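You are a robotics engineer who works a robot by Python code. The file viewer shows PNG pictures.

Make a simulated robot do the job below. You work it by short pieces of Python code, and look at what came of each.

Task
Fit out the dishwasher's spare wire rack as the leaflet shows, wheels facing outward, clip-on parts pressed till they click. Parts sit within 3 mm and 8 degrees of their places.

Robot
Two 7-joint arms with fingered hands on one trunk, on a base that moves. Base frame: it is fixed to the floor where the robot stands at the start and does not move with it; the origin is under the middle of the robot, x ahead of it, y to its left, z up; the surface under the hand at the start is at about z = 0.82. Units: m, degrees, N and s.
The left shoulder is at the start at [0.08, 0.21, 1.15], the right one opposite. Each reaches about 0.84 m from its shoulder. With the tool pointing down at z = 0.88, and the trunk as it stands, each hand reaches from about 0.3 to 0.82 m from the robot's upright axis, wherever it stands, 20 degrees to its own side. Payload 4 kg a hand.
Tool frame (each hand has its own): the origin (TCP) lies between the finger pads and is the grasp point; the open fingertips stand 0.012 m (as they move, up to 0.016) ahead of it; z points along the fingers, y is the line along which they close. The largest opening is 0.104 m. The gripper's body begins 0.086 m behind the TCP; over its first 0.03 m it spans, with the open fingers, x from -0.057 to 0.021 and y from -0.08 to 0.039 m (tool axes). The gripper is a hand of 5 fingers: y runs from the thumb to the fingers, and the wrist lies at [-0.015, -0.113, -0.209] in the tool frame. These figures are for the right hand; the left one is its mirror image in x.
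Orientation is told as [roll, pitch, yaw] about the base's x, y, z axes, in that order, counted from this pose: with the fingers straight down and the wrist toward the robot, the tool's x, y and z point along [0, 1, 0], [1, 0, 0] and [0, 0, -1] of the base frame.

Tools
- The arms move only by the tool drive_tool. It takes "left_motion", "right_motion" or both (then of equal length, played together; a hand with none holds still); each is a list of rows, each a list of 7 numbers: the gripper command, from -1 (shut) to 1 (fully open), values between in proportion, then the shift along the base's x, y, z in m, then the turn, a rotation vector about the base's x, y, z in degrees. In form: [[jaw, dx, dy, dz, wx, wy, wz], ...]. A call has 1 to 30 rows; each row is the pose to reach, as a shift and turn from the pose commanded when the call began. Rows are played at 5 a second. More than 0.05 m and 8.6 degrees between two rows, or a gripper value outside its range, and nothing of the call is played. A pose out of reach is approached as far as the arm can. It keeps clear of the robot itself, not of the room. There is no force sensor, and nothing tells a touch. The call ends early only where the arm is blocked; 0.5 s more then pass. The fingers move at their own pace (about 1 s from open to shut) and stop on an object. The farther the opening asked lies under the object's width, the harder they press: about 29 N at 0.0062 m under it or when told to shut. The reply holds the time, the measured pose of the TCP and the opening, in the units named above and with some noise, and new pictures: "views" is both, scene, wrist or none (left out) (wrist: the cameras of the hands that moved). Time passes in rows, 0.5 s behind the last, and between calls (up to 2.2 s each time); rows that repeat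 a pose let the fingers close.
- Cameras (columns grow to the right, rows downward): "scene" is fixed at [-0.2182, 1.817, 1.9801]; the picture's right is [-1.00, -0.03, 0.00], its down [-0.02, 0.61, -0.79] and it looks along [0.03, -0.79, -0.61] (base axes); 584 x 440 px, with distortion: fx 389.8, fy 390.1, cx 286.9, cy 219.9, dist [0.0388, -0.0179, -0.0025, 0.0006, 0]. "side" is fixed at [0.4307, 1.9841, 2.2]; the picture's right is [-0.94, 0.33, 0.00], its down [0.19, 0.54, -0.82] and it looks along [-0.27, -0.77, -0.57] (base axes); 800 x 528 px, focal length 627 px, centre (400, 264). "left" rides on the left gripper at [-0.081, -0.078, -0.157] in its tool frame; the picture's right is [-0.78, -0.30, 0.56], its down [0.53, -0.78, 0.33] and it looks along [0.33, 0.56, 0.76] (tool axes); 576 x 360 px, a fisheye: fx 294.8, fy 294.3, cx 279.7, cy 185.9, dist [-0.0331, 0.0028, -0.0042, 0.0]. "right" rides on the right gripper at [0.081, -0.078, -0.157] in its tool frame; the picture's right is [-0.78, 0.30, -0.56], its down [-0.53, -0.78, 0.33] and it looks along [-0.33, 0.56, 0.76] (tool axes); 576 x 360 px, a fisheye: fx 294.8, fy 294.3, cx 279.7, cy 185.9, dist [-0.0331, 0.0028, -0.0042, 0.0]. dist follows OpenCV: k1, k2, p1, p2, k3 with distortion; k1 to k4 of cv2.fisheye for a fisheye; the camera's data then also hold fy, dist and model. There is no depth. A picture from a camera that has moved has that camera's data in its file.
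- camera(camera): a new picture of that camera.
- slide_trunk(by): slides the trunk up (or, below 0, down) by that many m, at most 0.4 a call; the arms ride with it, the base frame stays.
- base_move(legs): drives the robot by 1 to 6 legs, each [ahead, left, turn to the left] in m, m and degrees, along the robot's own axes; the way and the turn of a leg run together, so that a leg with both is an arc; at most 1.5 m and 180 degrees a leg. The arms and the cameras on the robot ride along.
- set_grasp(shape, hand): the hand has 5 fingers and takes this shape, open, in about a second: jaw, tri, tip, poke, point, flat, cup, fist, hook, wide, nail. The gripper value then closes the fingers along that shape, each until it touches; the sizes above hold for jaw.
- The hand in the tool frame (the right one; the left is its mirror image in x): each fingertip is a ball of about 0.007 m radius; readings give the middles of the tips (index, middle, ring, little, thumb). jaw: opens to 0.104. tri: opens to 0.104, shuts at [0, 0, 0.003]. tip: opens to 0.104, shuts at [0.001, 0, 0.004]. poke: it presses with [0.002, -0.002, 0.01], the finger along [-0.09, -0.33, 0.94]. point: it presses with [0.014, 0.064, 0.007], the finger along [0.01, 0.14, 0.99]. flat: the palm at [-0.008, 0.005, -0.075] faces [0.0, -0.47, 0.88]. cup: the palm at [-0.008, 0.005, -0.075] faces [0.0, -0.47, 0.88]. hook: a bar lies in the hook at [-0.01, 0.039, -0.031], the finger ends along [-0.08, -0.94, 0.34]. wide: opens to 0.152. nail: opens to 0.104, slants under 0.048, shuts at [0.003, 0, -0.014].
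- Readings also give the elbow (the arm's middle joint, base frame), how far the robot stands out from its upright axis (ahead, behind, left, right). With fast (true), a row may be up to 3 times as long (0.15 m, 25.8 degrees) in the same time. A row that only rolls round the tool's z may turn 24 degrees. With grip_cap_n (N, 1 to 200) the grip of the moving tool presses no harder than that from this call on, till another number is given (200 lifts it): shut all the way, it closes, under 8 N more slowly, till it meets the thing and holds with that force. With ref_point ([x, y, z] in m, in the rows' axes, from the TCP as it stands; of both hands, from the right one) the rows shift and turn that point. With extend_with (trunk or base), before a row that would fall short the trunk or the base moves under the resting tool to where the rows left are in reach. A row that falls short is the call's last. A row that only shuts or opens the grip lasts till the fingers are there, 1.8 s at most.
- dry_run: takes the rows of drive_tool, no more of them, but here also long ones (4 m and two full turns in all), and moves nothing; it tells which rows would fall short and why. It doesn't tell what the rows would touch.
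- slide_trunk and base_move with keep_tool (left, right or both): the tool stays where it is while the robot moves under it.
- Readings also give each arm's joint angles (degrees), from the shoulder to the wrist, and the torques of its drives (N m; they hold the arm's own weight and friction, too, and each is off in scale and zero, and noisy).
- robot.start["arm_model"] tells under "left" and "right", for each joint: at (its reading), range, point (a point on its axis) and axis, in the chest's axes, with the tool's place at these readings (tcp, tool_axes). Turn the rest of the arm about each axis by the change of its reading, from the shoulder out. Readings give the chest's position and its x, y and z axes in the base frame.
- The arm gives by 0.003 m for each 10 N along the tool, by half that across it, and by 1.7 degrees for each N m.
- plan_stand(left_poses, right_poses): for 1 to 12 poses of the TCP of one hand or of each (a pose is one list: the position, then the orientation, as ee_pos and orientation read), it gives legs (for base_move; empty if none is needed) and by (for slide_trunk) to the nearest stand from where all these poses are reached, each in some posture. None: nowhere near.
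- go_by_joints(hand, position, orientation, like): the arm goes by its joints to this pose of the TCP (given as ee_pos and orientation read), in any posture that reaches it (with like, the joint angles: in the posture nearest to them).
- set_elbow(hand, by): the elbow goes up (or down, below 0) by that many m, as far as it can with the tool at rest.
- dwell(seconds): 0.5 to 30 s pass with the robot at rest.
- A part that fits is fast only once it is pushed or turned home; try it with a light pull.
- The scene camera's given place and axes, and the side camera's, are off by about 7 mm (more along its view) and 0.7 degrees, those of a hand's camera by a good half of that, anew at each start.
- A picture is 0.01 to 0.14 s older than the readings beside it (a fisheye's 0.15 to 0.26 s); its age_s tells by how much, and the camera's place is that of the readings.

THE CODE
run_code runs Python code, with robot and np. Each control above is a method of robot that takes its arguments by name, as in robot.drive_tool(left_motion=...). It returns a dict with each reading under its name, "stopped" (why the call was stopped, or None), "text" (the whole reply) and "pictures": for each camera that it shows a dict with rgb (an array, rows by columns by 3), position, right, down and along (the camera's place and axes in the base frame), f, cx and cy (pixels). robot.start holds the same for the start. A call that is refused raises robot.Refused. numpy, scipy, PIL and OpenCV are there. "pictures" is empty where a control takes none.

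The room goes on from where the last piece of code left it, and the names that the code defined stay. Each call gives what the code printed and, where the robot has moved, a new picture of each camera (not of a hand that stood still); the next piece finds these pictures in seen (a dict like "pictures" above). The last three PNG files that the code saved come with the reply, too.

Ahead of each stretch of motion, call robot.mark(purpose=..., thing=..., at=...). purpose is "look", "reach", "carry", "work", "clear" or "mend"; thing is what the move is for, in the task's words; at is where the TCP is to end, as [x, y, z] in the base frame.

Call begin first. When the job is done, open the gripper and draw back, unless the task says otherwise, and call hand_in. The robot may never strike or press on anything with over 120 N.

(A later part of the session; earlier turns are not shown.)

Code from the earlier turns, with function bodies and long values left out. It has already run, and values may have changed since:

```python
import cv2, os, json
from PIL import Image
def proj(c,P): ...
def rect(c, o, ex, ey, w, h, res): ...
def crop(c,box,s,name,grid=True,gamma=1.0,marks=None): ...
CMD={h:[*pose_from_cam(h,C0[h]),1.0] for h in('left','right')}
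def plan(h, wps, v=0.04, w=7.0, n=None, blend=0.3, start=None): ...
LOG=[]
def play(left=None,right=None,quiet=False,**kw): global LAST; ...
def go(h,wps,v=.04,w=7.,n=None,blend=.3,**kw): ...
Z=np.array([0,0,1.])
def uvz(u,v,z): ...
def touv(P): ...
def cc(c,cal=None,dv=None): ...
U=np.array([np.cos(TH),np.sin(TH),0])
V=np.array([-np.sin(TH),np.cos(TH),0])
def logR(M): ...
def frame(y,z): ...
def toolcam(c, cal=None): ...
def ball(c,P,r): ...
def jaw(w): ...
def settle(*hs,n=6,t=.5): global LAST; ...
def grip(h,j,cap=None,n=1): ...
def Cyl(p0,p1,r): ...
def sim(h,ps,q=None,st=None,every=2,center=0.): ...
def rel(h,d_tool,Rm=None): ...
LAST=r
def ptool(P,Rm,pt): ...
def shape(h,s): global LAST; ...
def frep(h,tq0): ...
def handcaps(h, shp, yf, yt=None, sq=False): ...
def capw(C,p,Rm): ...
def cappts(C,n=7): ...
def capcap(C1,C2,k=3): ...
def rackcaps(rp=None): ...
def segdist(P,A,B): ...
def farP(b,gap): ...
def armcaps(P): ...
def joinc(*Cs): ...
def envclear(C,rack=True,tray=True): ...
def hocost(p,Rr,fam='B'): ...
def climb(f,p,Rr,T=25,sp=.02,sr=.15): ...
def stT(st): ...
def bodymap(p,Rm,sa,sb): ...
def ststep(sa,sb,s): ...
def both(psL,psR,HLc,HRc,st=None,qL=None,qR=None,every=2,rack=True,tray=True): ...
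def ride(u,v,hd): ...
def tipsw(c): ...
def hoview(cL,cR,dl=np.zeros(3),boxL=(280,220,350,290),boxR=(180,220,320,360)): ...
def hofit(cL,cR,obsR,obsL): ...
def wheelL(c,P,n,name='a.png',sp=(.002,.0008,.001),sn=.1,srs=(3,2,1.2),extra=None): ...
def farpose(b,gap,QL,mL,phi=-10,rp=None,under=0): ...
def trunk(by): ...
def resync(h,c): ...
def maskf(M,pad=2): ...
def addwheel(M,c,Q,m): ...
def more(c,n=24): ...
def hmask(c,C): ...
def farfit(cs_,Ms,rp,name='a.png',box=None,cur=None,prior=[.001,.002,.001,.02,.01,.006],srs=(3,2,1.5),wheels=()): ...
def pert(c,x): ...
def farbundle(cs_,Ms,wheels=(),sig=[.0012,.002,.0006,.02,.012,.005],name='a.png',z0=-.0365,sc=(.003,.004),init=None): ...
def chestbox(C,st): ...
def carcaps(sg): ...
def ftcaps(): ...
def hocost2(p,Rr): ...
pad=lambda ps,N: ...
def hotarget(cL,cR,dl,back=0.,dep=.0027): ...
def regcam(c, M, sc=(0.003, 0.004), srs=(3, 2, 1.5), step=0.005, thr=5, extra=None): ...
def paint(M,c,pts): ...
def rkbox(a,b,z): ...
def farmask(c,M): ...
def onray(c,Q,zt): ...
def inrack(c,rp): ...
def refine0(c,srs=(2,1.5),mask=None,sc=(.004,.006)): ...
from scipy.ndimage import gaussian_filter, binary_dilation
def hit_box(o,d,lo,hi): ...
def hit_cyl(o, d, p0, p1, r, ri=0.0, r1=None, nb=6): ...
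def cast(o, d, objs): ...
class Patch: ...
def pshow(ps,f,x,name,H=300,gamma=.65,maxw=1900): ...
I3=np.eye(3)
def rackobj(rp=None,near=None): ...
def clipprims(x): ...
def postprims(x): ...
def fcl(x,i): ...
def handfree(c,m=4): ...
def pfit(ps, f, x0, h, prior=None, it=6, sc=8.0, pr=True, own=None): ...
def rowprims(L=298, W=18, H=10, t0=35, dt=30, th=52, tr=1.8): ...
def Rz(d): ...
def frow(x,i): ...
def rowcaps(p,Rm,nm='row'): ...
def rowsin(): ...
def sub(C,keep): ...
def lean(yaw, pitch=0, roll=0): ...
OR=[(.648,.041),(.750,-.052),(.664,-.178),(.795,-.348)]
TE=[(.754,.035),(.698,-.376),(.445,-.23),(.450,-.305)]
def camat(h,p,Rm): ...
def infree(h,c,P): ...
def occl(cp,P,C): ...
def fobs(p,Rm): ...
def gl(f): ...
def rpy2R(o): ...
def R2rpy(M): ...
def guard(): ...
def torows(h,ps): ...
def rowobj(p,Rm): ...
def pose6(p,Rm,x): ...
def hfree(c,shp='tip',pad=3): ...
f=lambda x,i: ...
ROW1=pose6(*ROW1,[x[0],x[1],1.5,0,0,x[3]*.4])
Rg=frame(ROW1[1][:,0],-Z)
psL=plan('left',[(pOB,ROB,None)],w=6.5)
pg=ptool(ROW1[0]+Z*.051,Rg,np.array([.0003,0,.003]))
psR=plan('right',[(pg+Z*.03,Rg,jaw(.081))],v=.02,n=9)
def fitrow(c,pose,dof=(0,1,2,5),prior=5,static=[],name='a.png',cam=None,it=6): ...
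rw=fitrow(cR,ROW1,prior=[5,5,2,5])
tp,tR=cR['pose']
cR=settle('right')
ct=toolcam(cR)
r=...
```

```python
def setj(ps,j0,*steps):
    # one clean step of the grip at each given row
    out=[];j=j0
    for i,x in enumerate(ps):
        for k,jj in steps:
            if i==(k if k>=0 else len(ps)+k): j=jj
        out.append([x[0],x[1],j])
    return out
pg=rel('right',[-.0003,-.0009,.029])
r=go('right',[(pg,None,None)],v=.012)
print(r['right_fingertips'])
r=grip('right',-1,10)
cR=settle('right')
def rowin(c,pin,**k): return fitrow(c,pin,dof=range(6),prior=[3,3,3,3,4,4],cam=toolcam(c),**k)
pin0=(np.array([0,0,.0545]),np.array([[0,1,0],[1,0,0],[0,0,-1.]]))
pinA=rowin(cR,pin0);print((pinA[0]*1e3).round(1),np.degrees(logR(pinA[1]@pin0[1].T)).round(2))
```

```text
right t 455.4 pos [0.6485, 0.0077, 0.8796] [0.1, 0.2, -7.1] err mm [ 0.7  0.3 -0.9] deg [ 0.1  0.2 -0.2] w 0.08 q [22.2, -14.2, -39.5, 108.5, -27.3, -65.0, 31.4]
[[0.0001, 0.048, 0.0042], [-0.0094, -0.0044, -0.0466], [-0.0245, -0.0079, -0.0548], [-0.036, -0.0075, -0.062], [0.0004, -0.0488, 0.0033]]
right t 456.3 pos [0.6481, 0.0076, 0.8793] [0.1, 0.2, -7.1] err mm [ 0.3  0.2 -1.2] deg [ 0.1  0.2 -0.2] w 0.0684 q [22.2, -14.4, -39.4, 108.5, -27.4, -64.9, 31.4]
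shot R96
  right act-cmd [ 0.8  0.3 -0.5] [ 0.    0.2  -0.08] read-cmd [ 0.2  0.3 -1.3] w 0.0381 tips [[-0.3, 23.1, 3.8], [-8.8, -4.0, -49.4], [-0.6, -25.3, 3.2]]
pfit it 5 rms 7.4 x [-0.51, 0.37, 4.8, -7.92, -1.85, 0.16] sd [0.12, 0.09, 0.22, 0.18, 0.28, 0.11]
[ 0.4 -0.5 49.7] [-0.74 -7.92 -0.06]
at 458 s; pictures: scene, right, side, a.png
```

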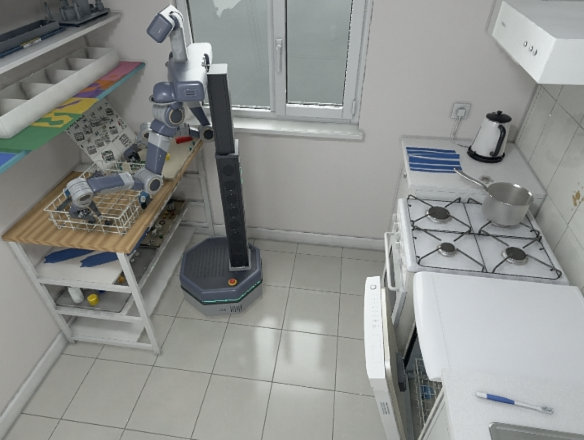

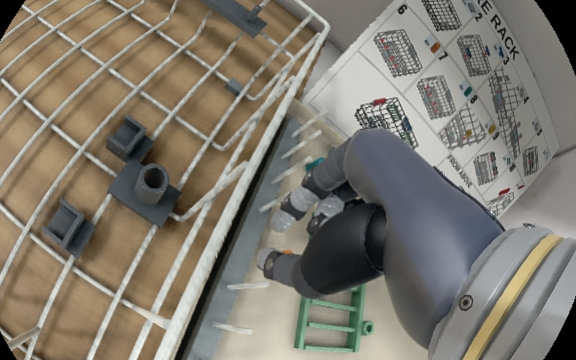

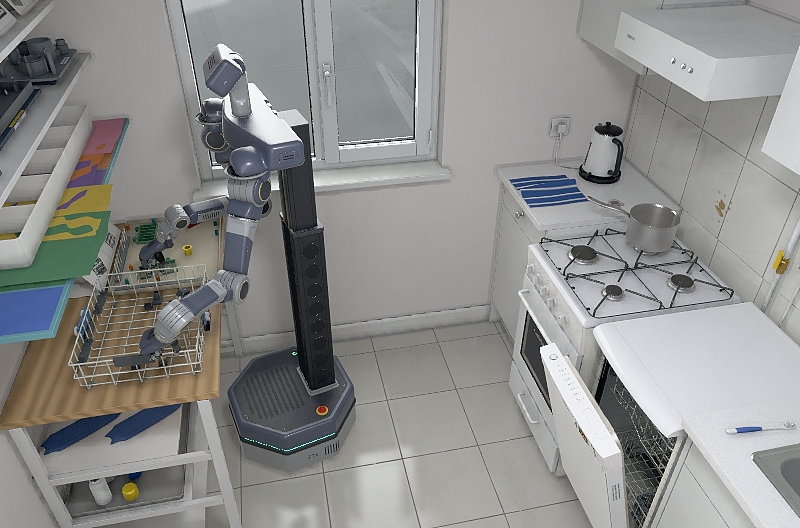

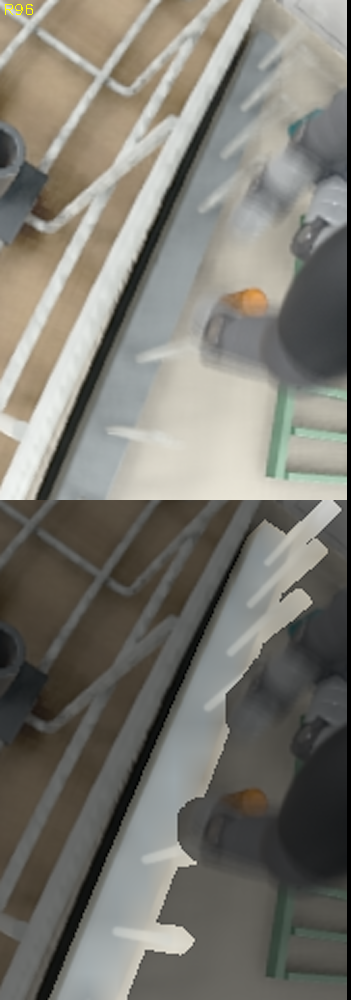

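```python
cR=settle('right')
rw=fitrow(cR,ROW1,dof=range(6),prior=[5,5,2,5,3,5]);print((touv(rw[0])*1e3).round(1),np.degrees(logR(ROW1[1].T@rw[1])).round(2))
crop(cR,(160,80,380,360),5,'b.png');print(LAST['right_grip_width'])
```

```text
shot R97
  right act-cmd [ 0.9  0.3 -0.5] [-0.    0.2  -0.08] read-cmd [ 0.2  0.3 -1.3] w 0.0 tips [[1.4, 4.0, 3.7], [-8.9, -3.0, -47.7], [0.0, -6.5, 2.9]]
pfit it 5 rms 6.5 x [-1.02, 1.84, 0.91, 0.19, -0.55, -0.39] sd [0.06, 0.05, 0.11, 0.07, 0.12, 0.05]
[643.1  79.8 826.4] [ 0.19 -0.22 -0.16]
0.0
at 458 s; pictures: scene, right, side, a.png, b.png
```

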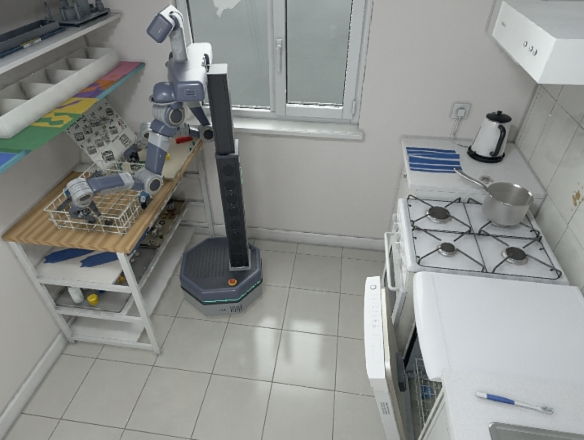

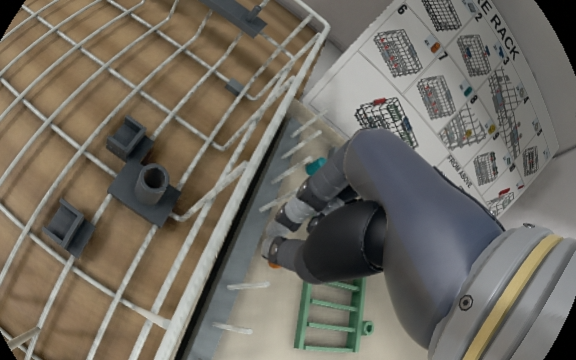

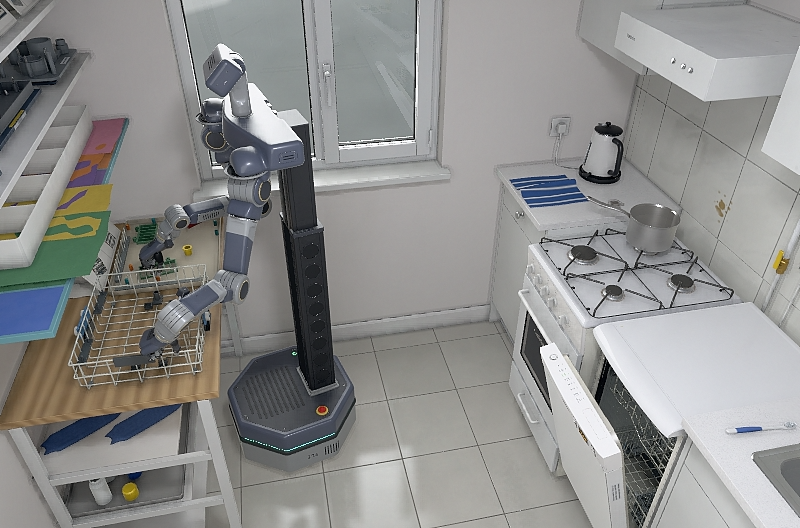

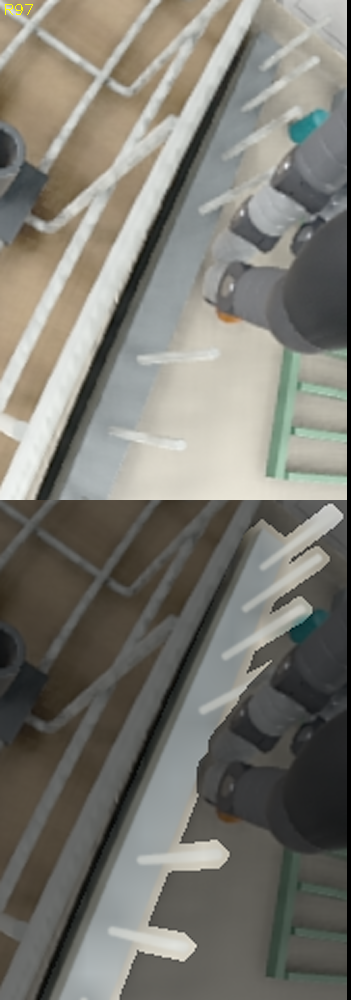

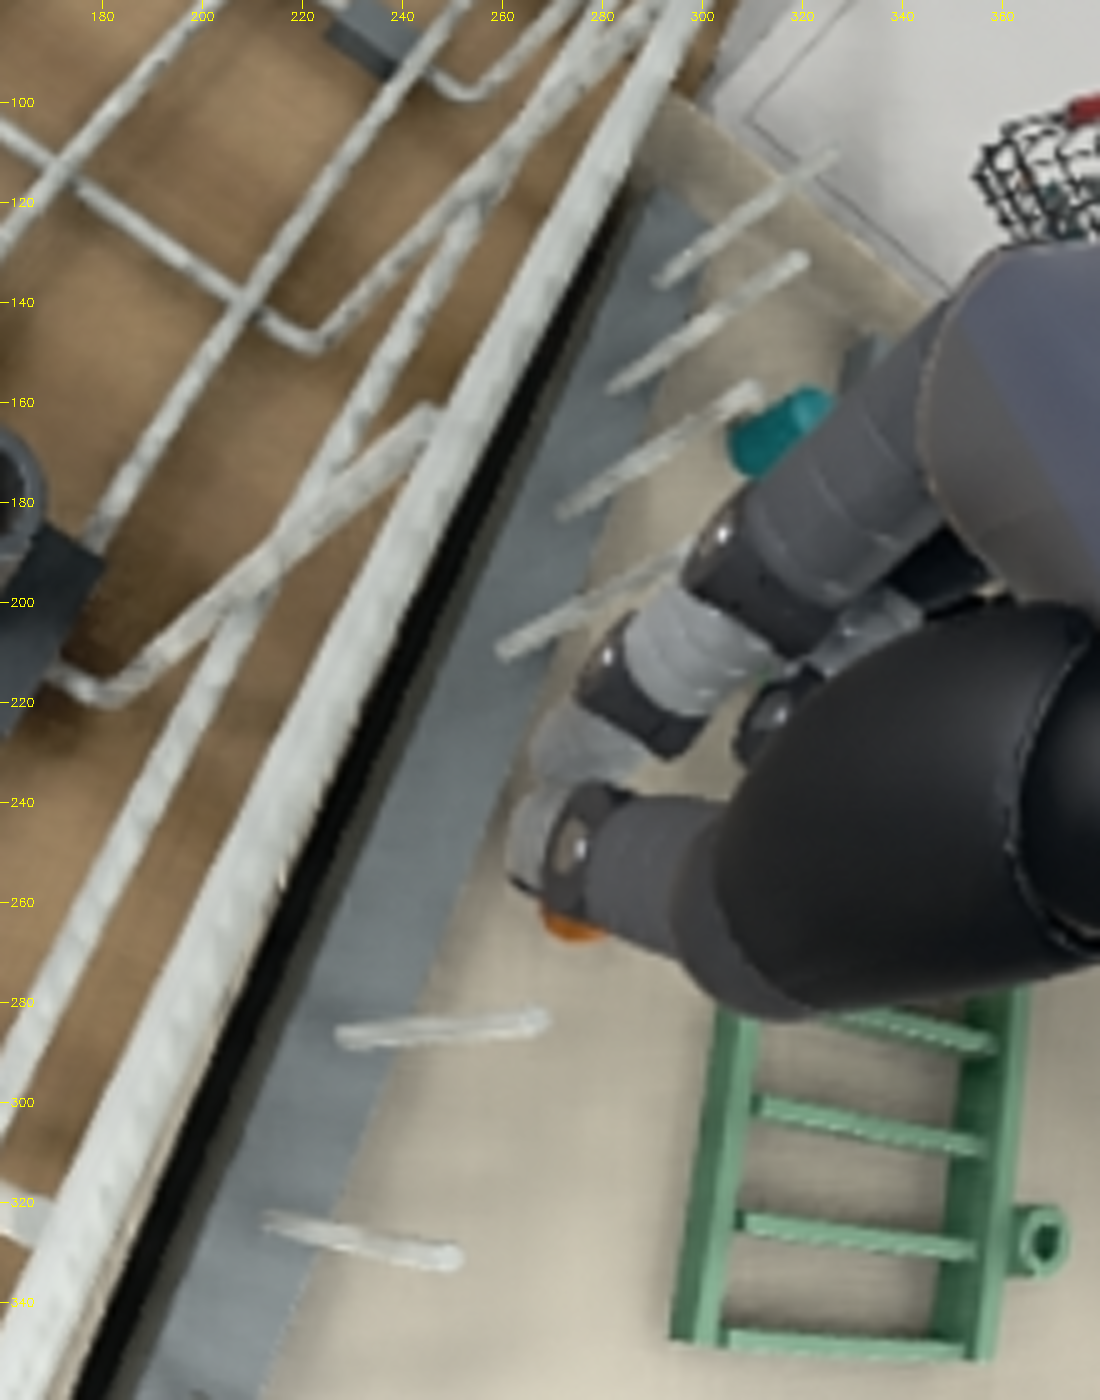

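```python
ROW1=(rw[0]*[1,1,0]+Z*.826,Rz(np.degrees(np.arctan2(rw[1][1,0],rw[1][0,0]))))
# section across the left wall: brightness along each view's rays
import PIL.ImageDraw
def section(ks,o,ex,ey,x0,x1,z0,z1,res=.0001,ln=.03):
    out=[]
    for k in ks:
        c=cc(k);im=np.mean([rect(c,o+ey*s+ex*x0+Z*z1,ex,-Z,x1-x0,z1-z0,res) for s in np.linspace(-ln,ln,9)],0);out.append(im*120/np.mean(c['rgb']))
    return out
def showsec(S,x0,z1,res,name,ks,cols=3):
    T=[]
    for s,k in zip(S,ks):
        t=np.ascontiguousarray((255*(np.clip(s,0,255)/255)**.8).astype(np.uint8))
        for x in np.arange(0,t.shape[1],50): cv2.line(t,(int(x),0),(int(x),t.shape[0]),(255,255,0),1);cv2.putText(t,'%d'%round((x0+x*res)*1e3),(int(x)+2,12),0,.4,(255,0,0),1)
        for y in np.arange(0,t.shape[0],50): cv2.line(t,(0,int(y)),(t.shape[1],int(y)),(255,255,0),1);cv2.putText(t,'%d'%round((z1-y*res)*1e3),(2,int(y)+24),0,.4,(0,0,255),1)
        cv2.putText(t,k,(t.shape[1]-50,t.shape[0]-8),0,.6,(255,0,255),2);T.append(t)
    Image.fromarray(np.vstack([np.hstack(T[i:i+cols]) for i in range(0,len(T),cols)])).save(name)
ks=['R93','R94','L0','R81','R64','R8'];showsec(section(ks,uvz(.62,0,0),V,U,.06,.12,.815,.85,ln=.01),.06,.85,.0001,'a.png',ks)
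ks=['R1','R75','R74','R92','R81','R3'];showsec(section(ks,uvz(0,-.12,0),U,V,.77,.83,.815,.85,ln=.015),.77,.85,.0001,'b.png',ks)
```

```text
at 458 s; pictures: a.png, b.png
```

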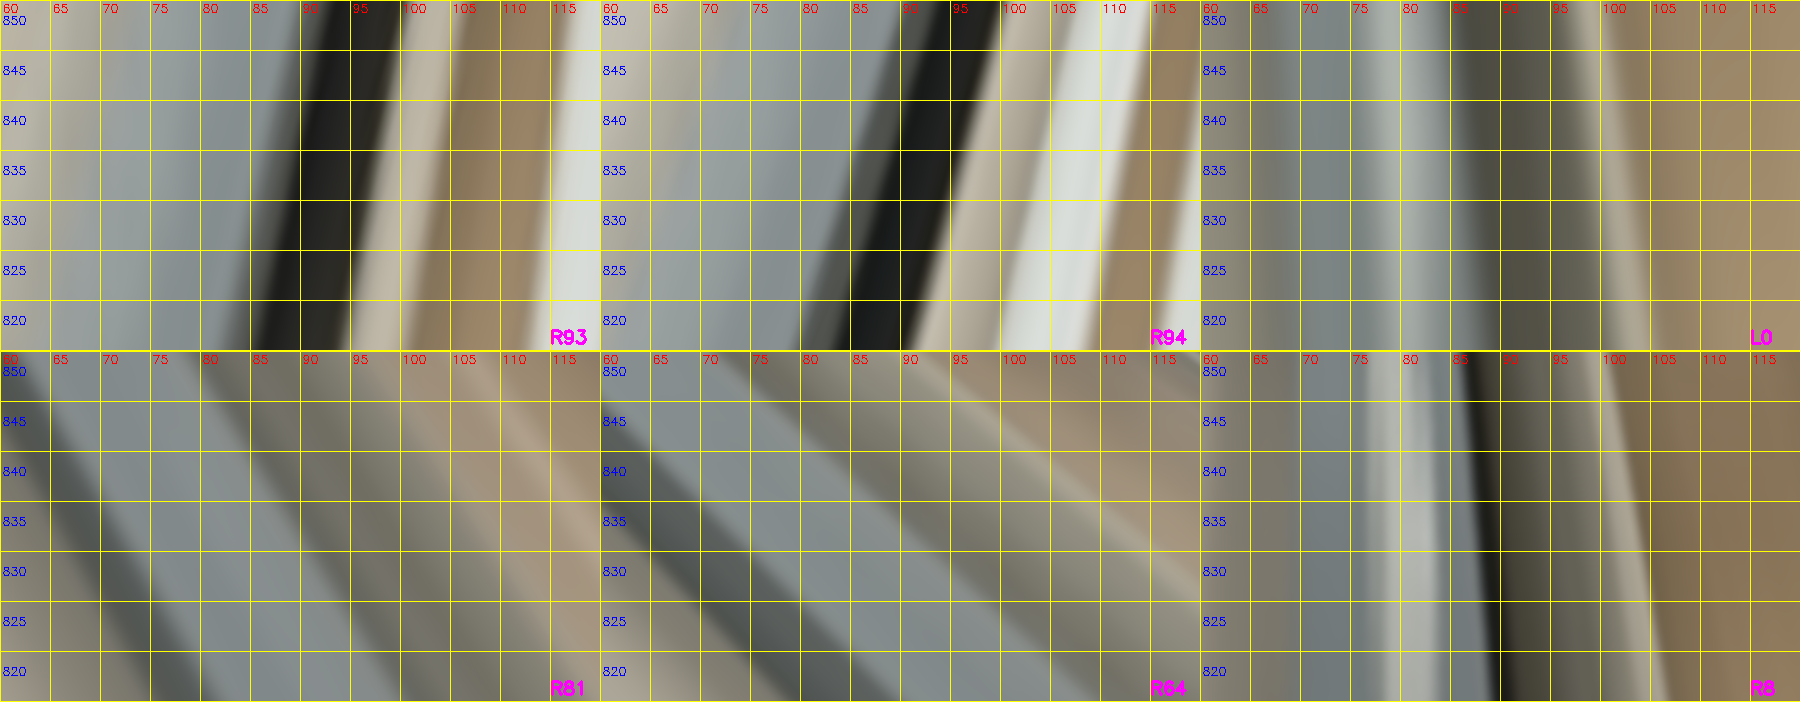

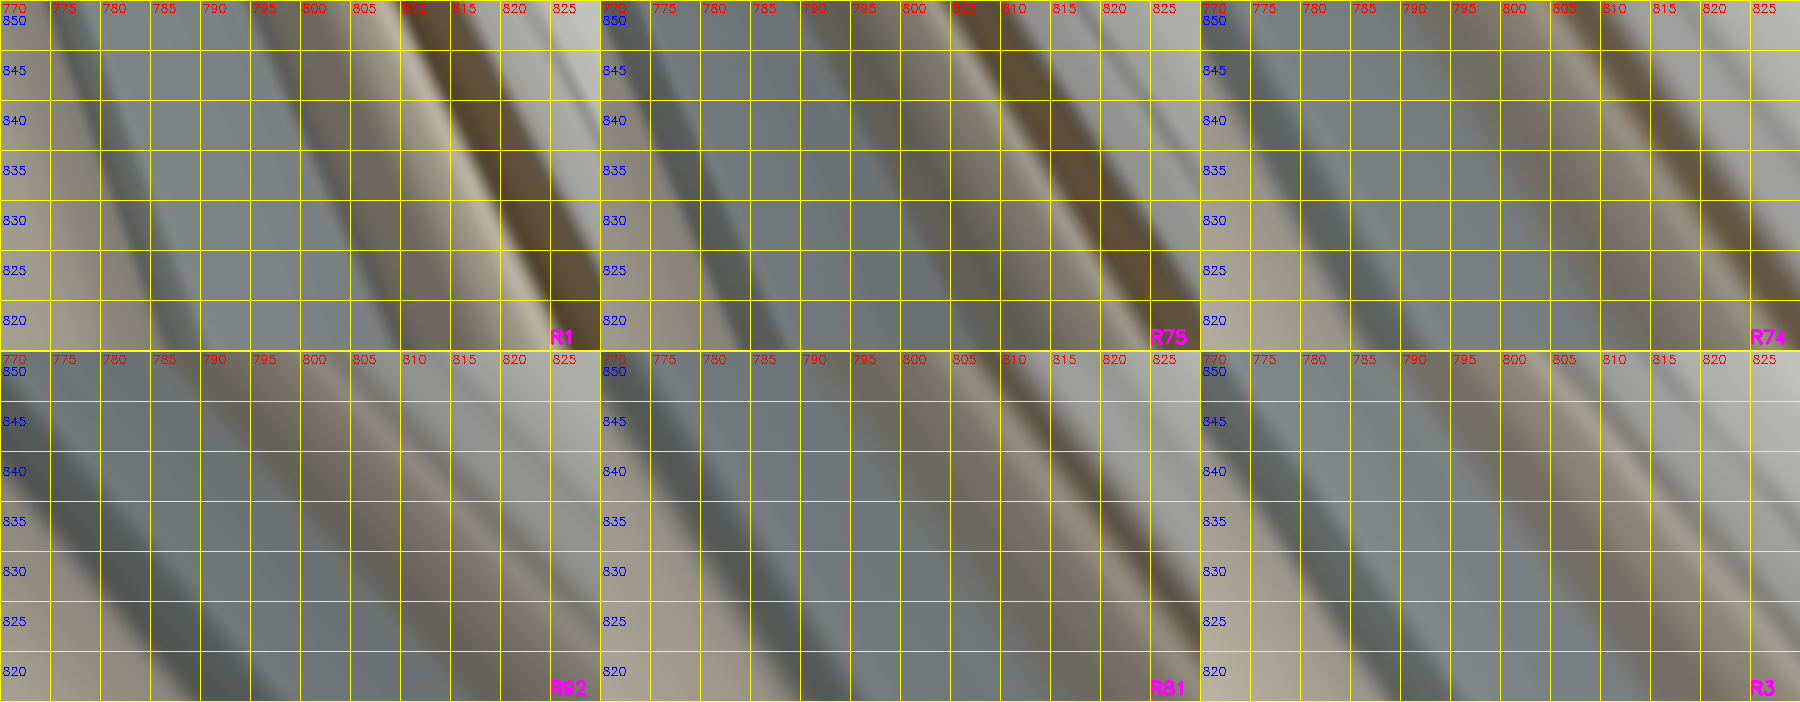

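```python
def capprims(r=6,h=24,r2=None,h1=None):
    if r2 is None: return [Cyl([0,0,0],[0,0,h*1e-3],r*1e-3)]
    return [Cyl([0,0,0],[0,0,h1*1e-3],r*1e-3),Cyl([0,0,h1*1e-3],[0,0,h*1e-3],r2*1e-3)]
cv_=[('R94',OR[0]),('R93',OR[0]),('R64',OR[0]),('R11',OR[0]),('R75',OR[1]),('R64',OR[2]),('R33',OR[2]),('R65',OR[1]),('R97',TE[0]),('R92',TE[2])]
o=[]
for k,(u,v) in cv_:
    c=cc(k);q=proj(c,uvz(u,v,.837)).round().astype(int);b=[max(q[0]-20,0),max(q[1]-20,0),q[0]+20,q[1]+20];t=crop(c,b,9,'x.png',grid=False,gamma=.8);o.append(np.pad(t,((0,360-t.shape[0]),(0,360-t.shape[1]),(0,0))))
Image.fromarray(np.vstack([np.hstack(o[:5]),np.hstack(o[5:])])).save('a.png')
def fcap(x,i): return [(1,capprims(x[0],x[1],x[2],x[3]),uvz(cv_[i][1][0]+x[4+2*i]*1e-3,cv_[i][1][1]+x[5+2*i]*1e-3,.8255),I3)]
x0=np.array([6,24,5.5,18]+[0,0]*len(cv_),float)
PS=[Patch(cc(k),fcap(x0,i),band=4,pad=8) for i,(k,_) in enumerate(cv_)]
x=pfit(PS,fcap,x0,.25,prior=4,own=[None]*4+[[i//2] for i in range(2*len(cv_))],it=10,sc=15);pshow(PS,fcap,x,'b.png',H=250)
```

```text
pfit it 9 rms 9.2 x [6.39, 20.59, 6.32, 17.38, 4.9, -4.07, 0.53, 4.64, 0.28, 4.45, 1.98, -1.09, -0.18, 1.31, 0.47, 0.8, -1.8, 0.51, 0.17, 0.29, -2.41, -0.2, -0.63, 2.11]
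at 458 s; pictures: x.png, a.png, b.png
```

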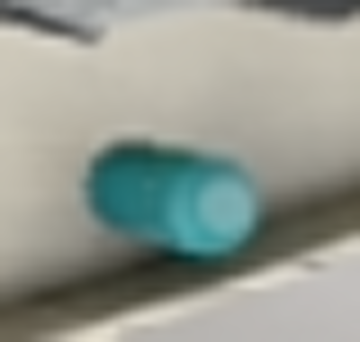

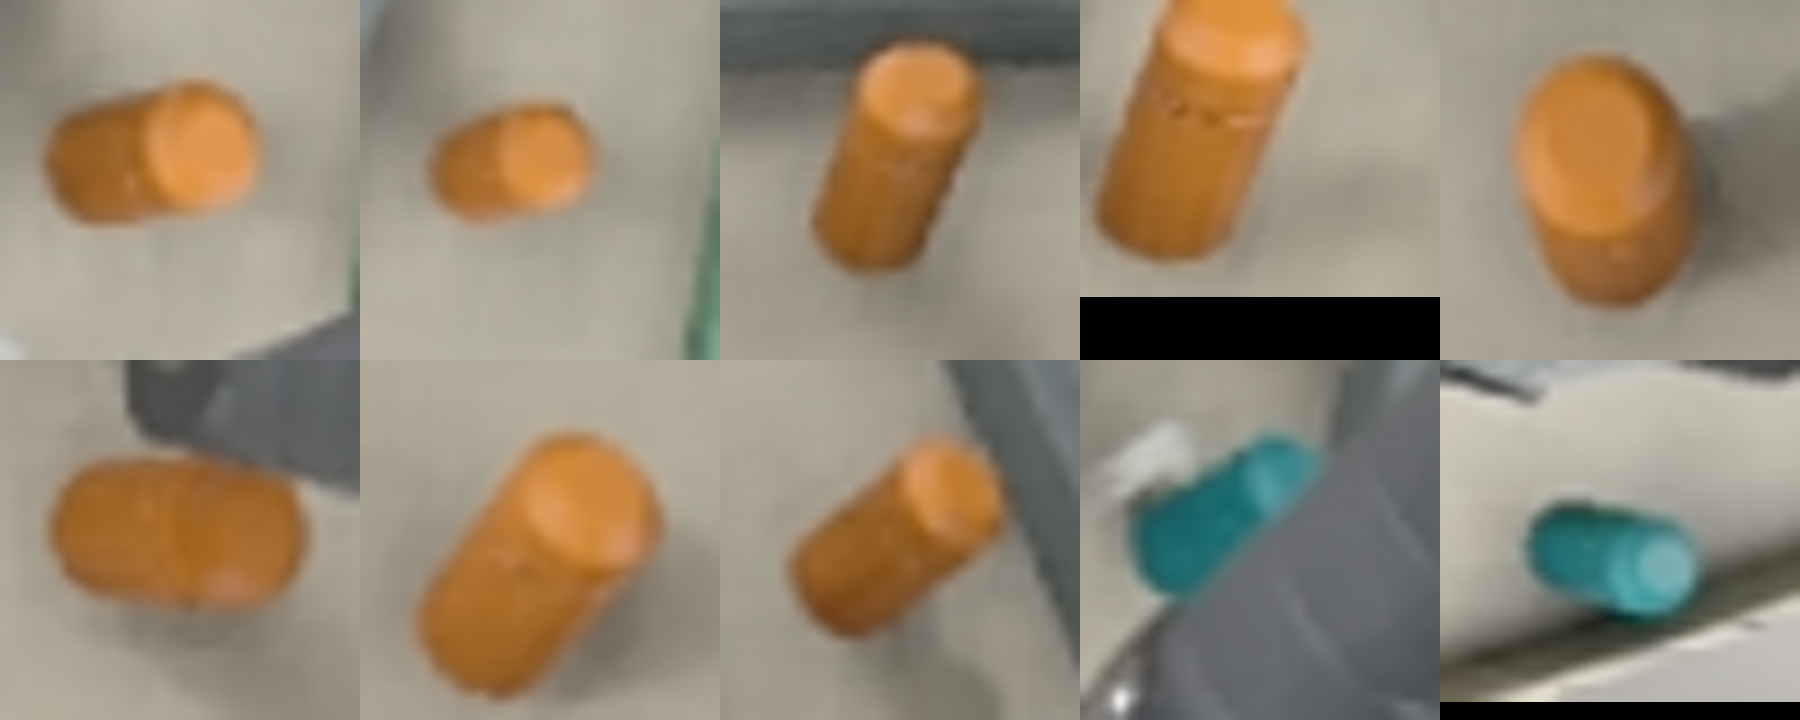

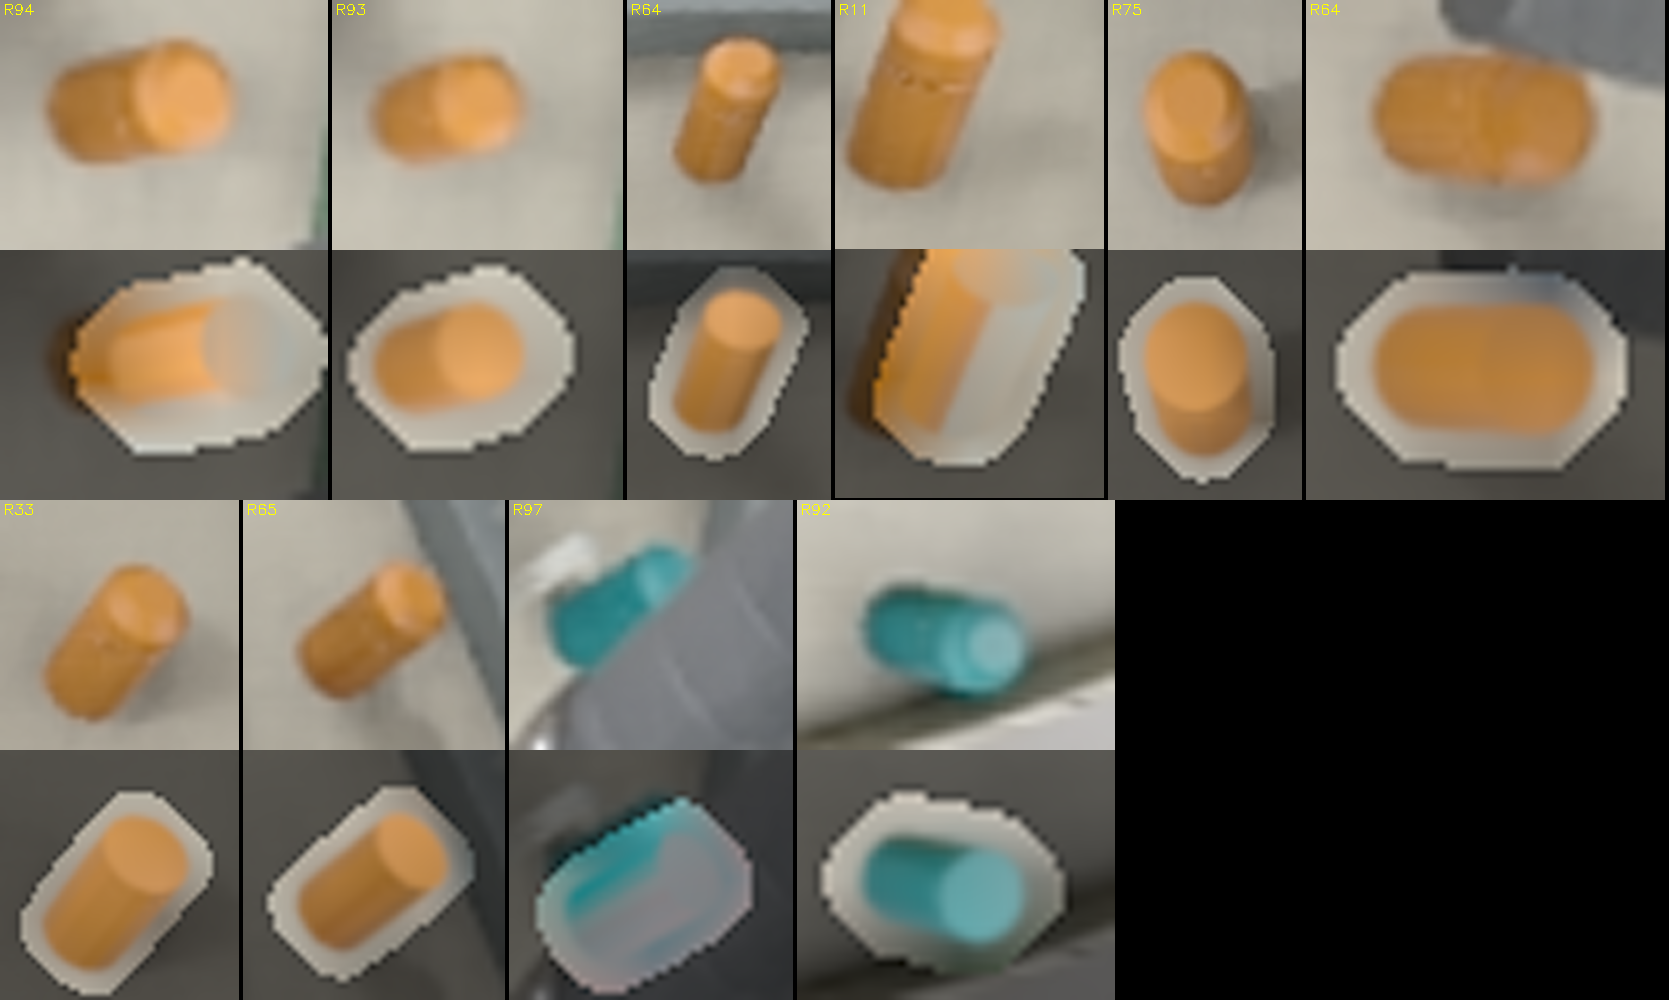

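```python
ex,ey=ROW1[1][:,0],ROW1[1][:,1];Rg=frame(ey,-Z);print(R2rpy(Rg))
pH=ROW1[0]-ex*.0195+ey*(.0077-.019+.001)+Z*(.010+.0105+.006)
p1=CMD['right'][0]+Z*.034
s1_=[p1,CMD['right'][1],jaw(.024)]
ps=plan('right',[(pH*[1,1,0]+Z*.916,Rg,None),(pH,None,None,.015)],w=8,start=s1_,blend=.15)
o=sim('right',ps,every=4,center=.05);E=joinc(rackcaps(),rowcaps(*ROW1));H=handcaps('right','tri',19,20)
print([capcap(capw(H,p,Rm),E,1)[0] for p,Rm,j in ps[::2]+ps[-1:]])
robot.mark(purpose='mend',thing='tine row',at=pH.tolist())
r=go('right',[(p1,None,None)],v=.02,grip_cap_n=200)
r=shape('right','tri');CMD['right'][2]=jaw(.024)
r=play(right=ps)
cR=settle('right')
def fitrow(c,pose,dof=(0,1,2,5),prior=5,static=[],name='a.png',cam=None,it=6,shp='tri'):
    mk,M=hfree(c,shp);cam=cam or cc(c);sc=np.array([1,1,1,1,.4,.4]);dof=list(dof)
    def po(x): y=np.zeros(6);y[dof]=x;y*=sc;return pose6(*pose,np.r_[pose[1]@y[:3],pose[1]@y[3:]])
    f=lambda x,i:rowobj(*po(x));x0=np.zeros(len(dof));PS=[Patch(cam,f(x0,0),mask=mk,static=static,SS=3,band=4)];x=pfit(PS,f,x0,.35,prior=prior,pr=2,it=it);pshow(PS,f,x,name,H=500);return po(x)
rw=fitrow(cR,ROW1,prior=[5,5,2,5]);tp,tR=cR['pose']
print('tips in row frame',(((tp+cR['tips']@tR.T)-rw[0])@rw[1]*1e3).round(1).tolist())
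```

```text
[ 0.          0.         82.92253807]
0 [0.643 0.077 0.915] [ 22. -12. -41. 114. -25. -71.  28.] err 0.0 m 33 el [ 0.28 -0.07  1.03] wr [0.53 0.06 1.12]
4 [0.636 0.075 0.915] [ 22. -13. -27. 116.   4. -69. -16.] err 0.0 m 31 el [ 0.27 -0.07  1.03] wr [0.55 0.   1.12]
8 [0.63  0.072 0.916] [ 21.  -5. -17. 111.  28. -83. -51.] err 0.0 m 32 el [ 0.31 -0.07  1.02] wr [ 0.59 -0.03  1.12]
12 [0.624 0.07  0.91 ] [ 22.   4. -16. 102.  38. -98. -74.] err 0.0 m 17 el [ 0.36 -0.08  1.02] wr [ 0.64 -0.04  1.12]
16 [0.623 0.07  0.856] [ 24.   1. -18.  94.  37. -90. -81.] err 0.0 m 25 el [ 0.34 -0.08  1.02] wr [ 0.64 -0.04  1.07]
17 [0.623 0.07  0.852] [ 24.   1. -18.  93.  37. -89. -82.] err 0.0 m 26 el [ 0.34 -0.08  1.02] wr [ 0.64 -0.04  1.06]
[('th0', 'rowtine', 16.6), ('th0', 'rowtine', 17.0), ('ix2', 'top', 18.5), ('ix2', 'top', 14.8), ('ix2', 'top', 13.3), ('ix2', 'top', 14.0), ('ix0', 'rowtine', 10.9), ('ix0', 'rowtine', 1.9), ('ix0', 'rowtine', 1.9), ('ix0', 'rowtine', 1.9)]
right t 459.6 pos [0.6468, 0.0066, 0.9112] [0.2, 0.2, -7.1] err mm [-1.  -0.8 -3.3] deg [ 0.2  0.2 -0.2] w 0.0 q [21.7, -12.0, -41.3, 113.6, -26.5, -72.2, 30.7]
right t 464.7 pos [0.626, 0.0017, 0.851] [0.3, 0.0, 82.6] err mm [-1.3 -0.3 -1.5] deg [ 0.   0.3 -0.3] w 0.0226 q [20.9, 0.4, -14.5, 93.8, 36.9, -89.2, -81.6]
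shot R98
  right act-cmd [-2.4 -0.2 -1.8] [ 0.06  0.35 -0.31] read-cmd [-1.4 -0.4 -1.4] w 0.0226 tips [[9.1, 18.5, 3.9], [-8.2, 19.2, 3.6], [0.4, -20.0, 3.3]]
pfit it 4 rms 6.9 x [-1.15, 0.12, -2.24, -0.19] sd [0.02, 0.06, 0.09, 0.06]
tips in row frame [[-29.7, 7.6, 23.1], [-12.4, 8.3, 23.3], [4.3, -17.6, 82.0], [16.6, -18.9, 88.3], [-21.2, -30.9, 23.7]]
at 465 s; pictures: scene, right, side, a.png
```

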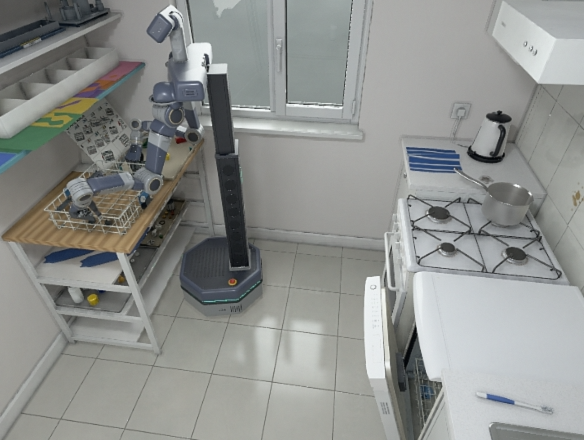

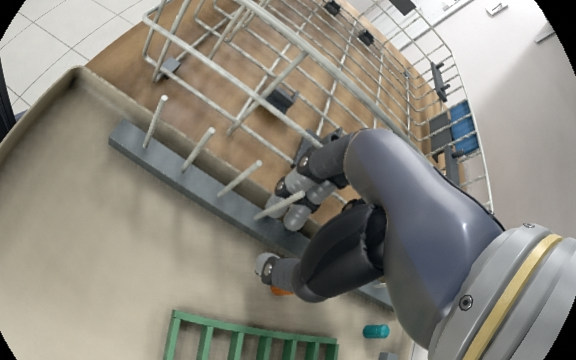

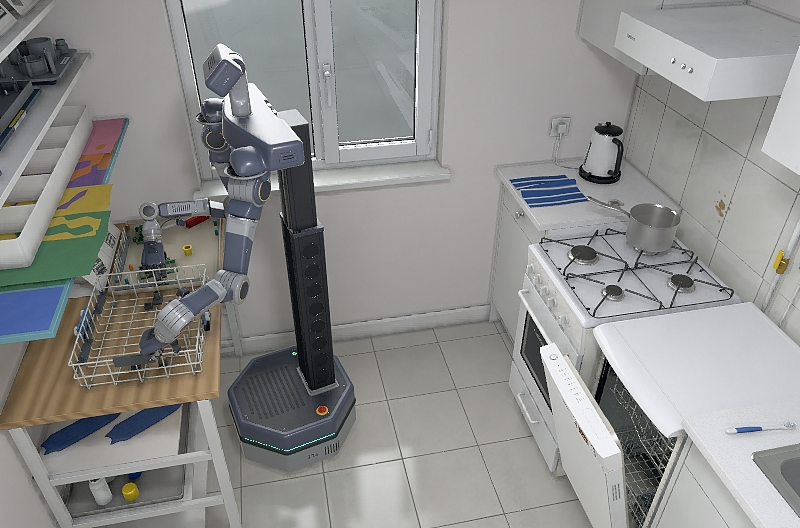

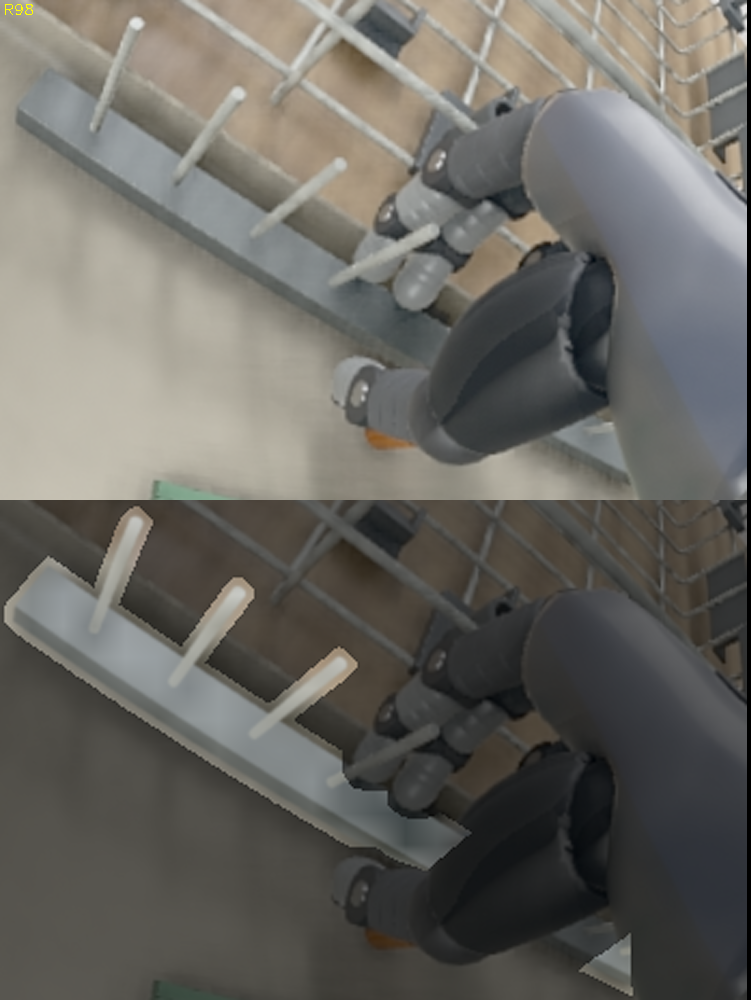

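```python
tq0=cR['tq']
robot.mark(purpose='work',thing='tine row',at=(CMD['right'][0]-Z*.007-ey*.0145).tolist())
r=go('right',[(CMD['right'][0]+ex*.0025-ey*.0003-Z*.0073,None,None)],n=3);F=frep('right',tq0);print(r['right_fingertips'])
```

```text
right t 466.0 pos [0.6293, 0.0017, 0.8473] [0.2, -0.2, 82.8] err mm [-0.5  0.3  2.1] deg [ 0.2  0.2 -0.1] w 0.0232 q [20.9, 1.0, -14.5, 92.2, 37.2, -88.4, -82.4]
  F(a,b,z) [-1.3  0.2  7. ] err [-0.5  0.3  2.1] w 0.0232
[[0.0091, 0.0185, 0.0039], [-0.0081, 0.0187, 0.0029], [-0.0246, -0.0066, -0.0552], [-0.0369, -0.0078, -0.0616], [0.0004, -0.02, 0.0033]]
at 466 s; pictures: scene, right, side
```

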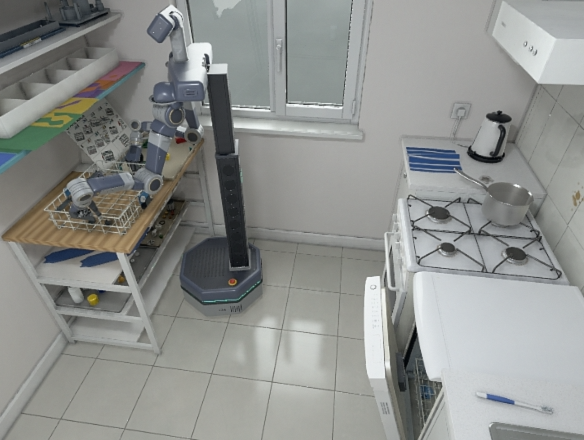

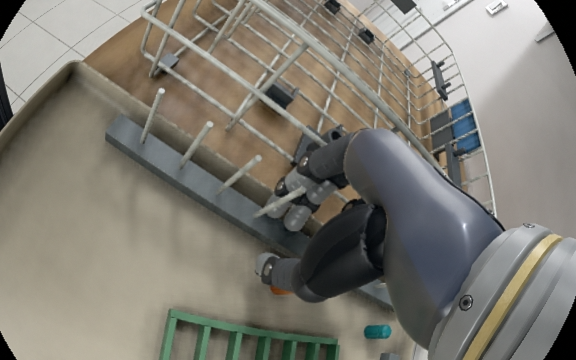

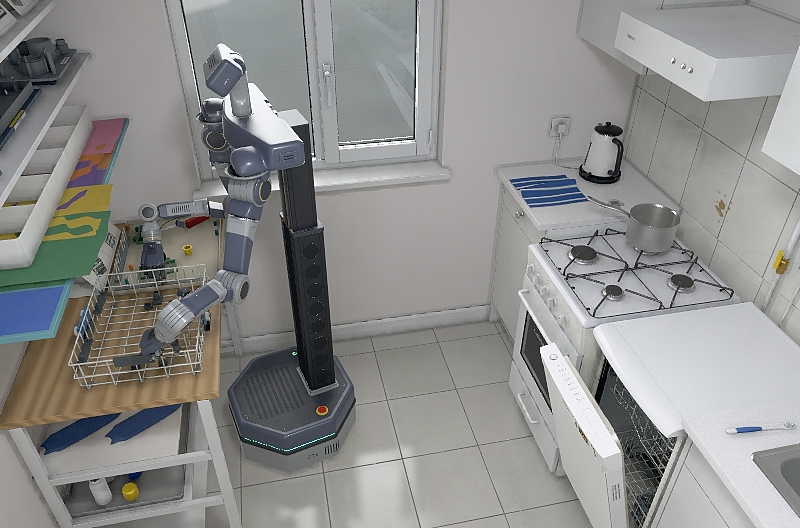

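```python
r=go('right',[(CMD['right'][0]-ey*.0155+Z*.001,None,None)],n=5);F=frep('right',tq0)
cR=settle('right');rw2=fitrow(cR,(rw[0]-ey*.013,rw[1]),prior=[5,5,2,8]);tp,tR=cR['pose']
print('moved',((rw2[0]-rw[0])@rw[1]*1e3).round(1),'tips in row frame',(((tp+cR['tips']@tR.T)-rw2[0])@rw2[1]*1e3).round(1).tolist())
```

```text
right t 467.5 pos [0.6272, -0.0151, 0.8479] [0.2, -0.1, 82.7] err mm [-0.7 -1.1  1.7] deg [ 0.1  0.2 -0.2] w 0.0227 q [22.5, 0.7, -12.8, 92.8, 37.3, -90.5, -84.8]
  F(a,b,z) [0.5 1.3 3.5] err [-0.5 -1.2  1.7] w 0.0227
shot R99
  right act-cmd [ 0.8 -0.3  2.3] [ 0.13  0.05 -0.4 ] read-cmd [-0.8 -1.5  1.8] w 0.0227 tips [[9.1, 18.5, 3.9], [-8.0, 18.4, 3.9], [0.4, -20.0, 3.3]]
pfit it 5 rms 9.0 x [0.57, 3.85, -1.44, 1.96] sd [0.05, 0.13, 0.23, 0.13]
moved [ 0.6 -9.2 -1.4] tips in row frame [[-24.6, 1.6, 22.3], [-7.5, 1.1, 22.3], [8.7, -24.3, 81.3], [20.3, -25.9, 87.2], [-16.6, -37.1, 22.8]]
at 468 s; pictures: scene, right, side, a.png
```

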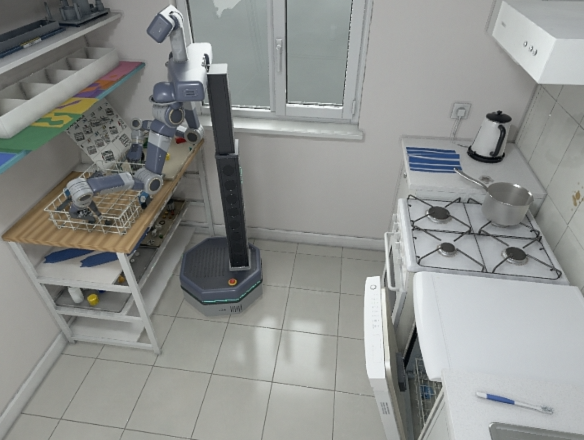

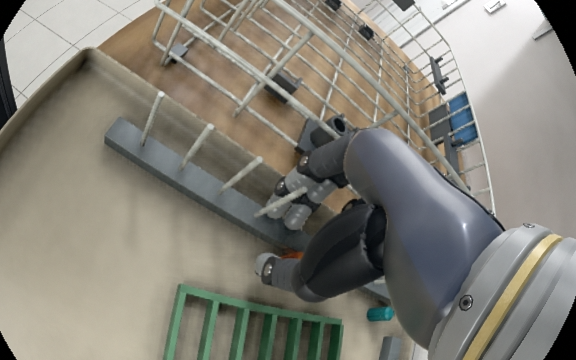

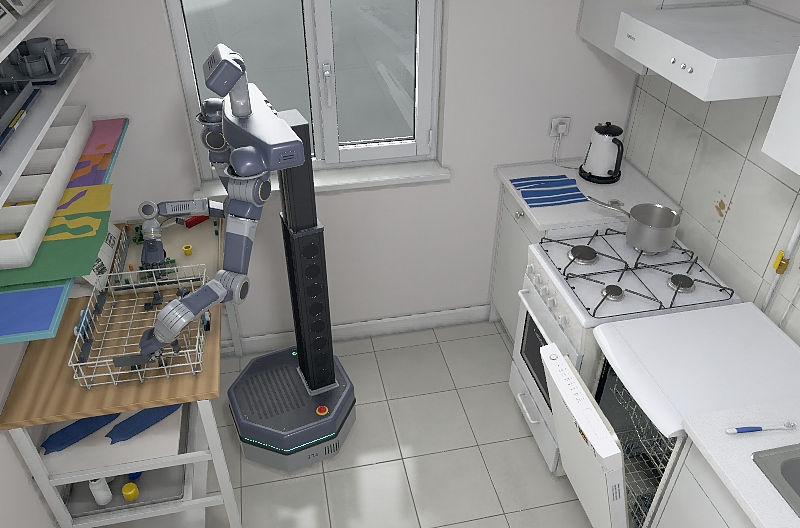

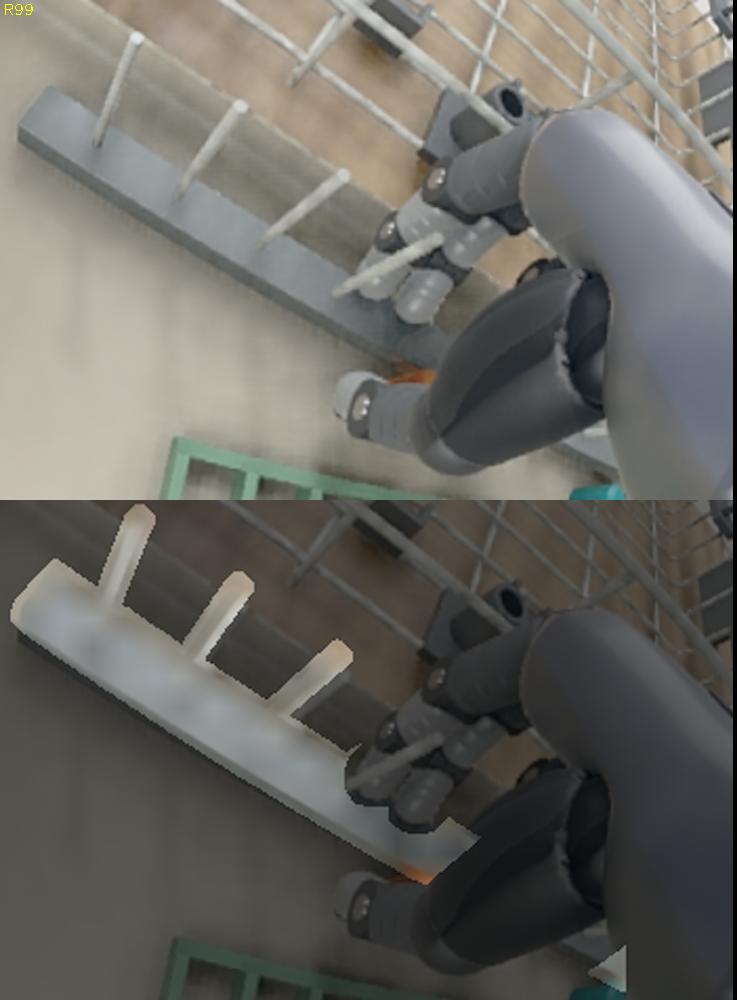

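```python
def blurred(c,sb):
    o=dict(c);o['rgb']=gaussian_filter(np.asarray(c['rgb'],np.float32),(sb,sb,0));return o
def pfit2(mkps,f,x0,h,prior,own=None,coarse=True,it=6,**k):
    # mkps(x,kw): patches; a blurred first pass widens the basin
    x=np.array(x0,float)
    if coarse:
        ps=mkps(x,dict(sb=1.6,band=7,SS=2,cell=40));x=pfit(ps,f,x,np.asarray(h)*3,prior=prior,own=own,it=5,sc=25,pr=False)
    ps=mkps(x,{});x=pfit(ps,f,x,h,prior=prior,own=own,it=it,**k);return x,ps
def mkpatch(c,objs,sb=0,band=3,SS=3,cell=14,**k):
    p=Patch.__new__(Patch);p.cell=cell;p.__init__(blurred(c,sb) if sb else c,objs,band=band,SS=SS,sig=np.hypot(.62,sb),pad=band+3,**k);return p
def fitrow(c,pose,dof=(0,1,2,5),prior=5,static=[],name='a.png',cam=None,it=6,shp='tri',coarse=True):
    mk,M=hfree(c,shp);cam=cam or cc(c);sc=np.array([1,1,1,1,.4,.4]);dof=list(dof)
    def po(x): y=np.zeros(6);y[dof]=x;y*=sc;return pose6(*pose,np.r_[pose[1]@y[:3],pose[1]@y[3:]])
    f=lambda x,i:rowobj(*po(x));x,PS=pfit2(lambda x,kw:[mkpatch(cam,f(x,0),mask=mk,static=static,**kw)],f,np.zeros(len(dof)),.35,prior,it=it,pr=2,coarse=coarse);pshow(PS,f,x,name,H=450);return po(x)
rw2=fitrow(cR,(rw[0]-ey*.013,rw[1]),prior=[5,5,2,8])
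print('moved',((rw2[0]-rw[0])@rw[1]*1e3).round(1),'tips in row frame',(((tp+cR['tips']@tR.T)-rw2[0])@rw2[1]*1e3).round(1).tolist())
```

```text
pfit it 5 rms 9.1 x [3.58, -3.96, 9.23, -0.69] sd [0.03, 0.09, 0.14, 0.12]
moved [  3.6 -17.    9.2] tips in row frame [[-27.7, 8.9, 11.6], [-10.6, 8.8, 11.6], [6.1, -16.3, 70.6], [17.8, -17.8, 76.5], [-19.0, -29.6, 12.1]]
at 468 s; pictures: a.png
```

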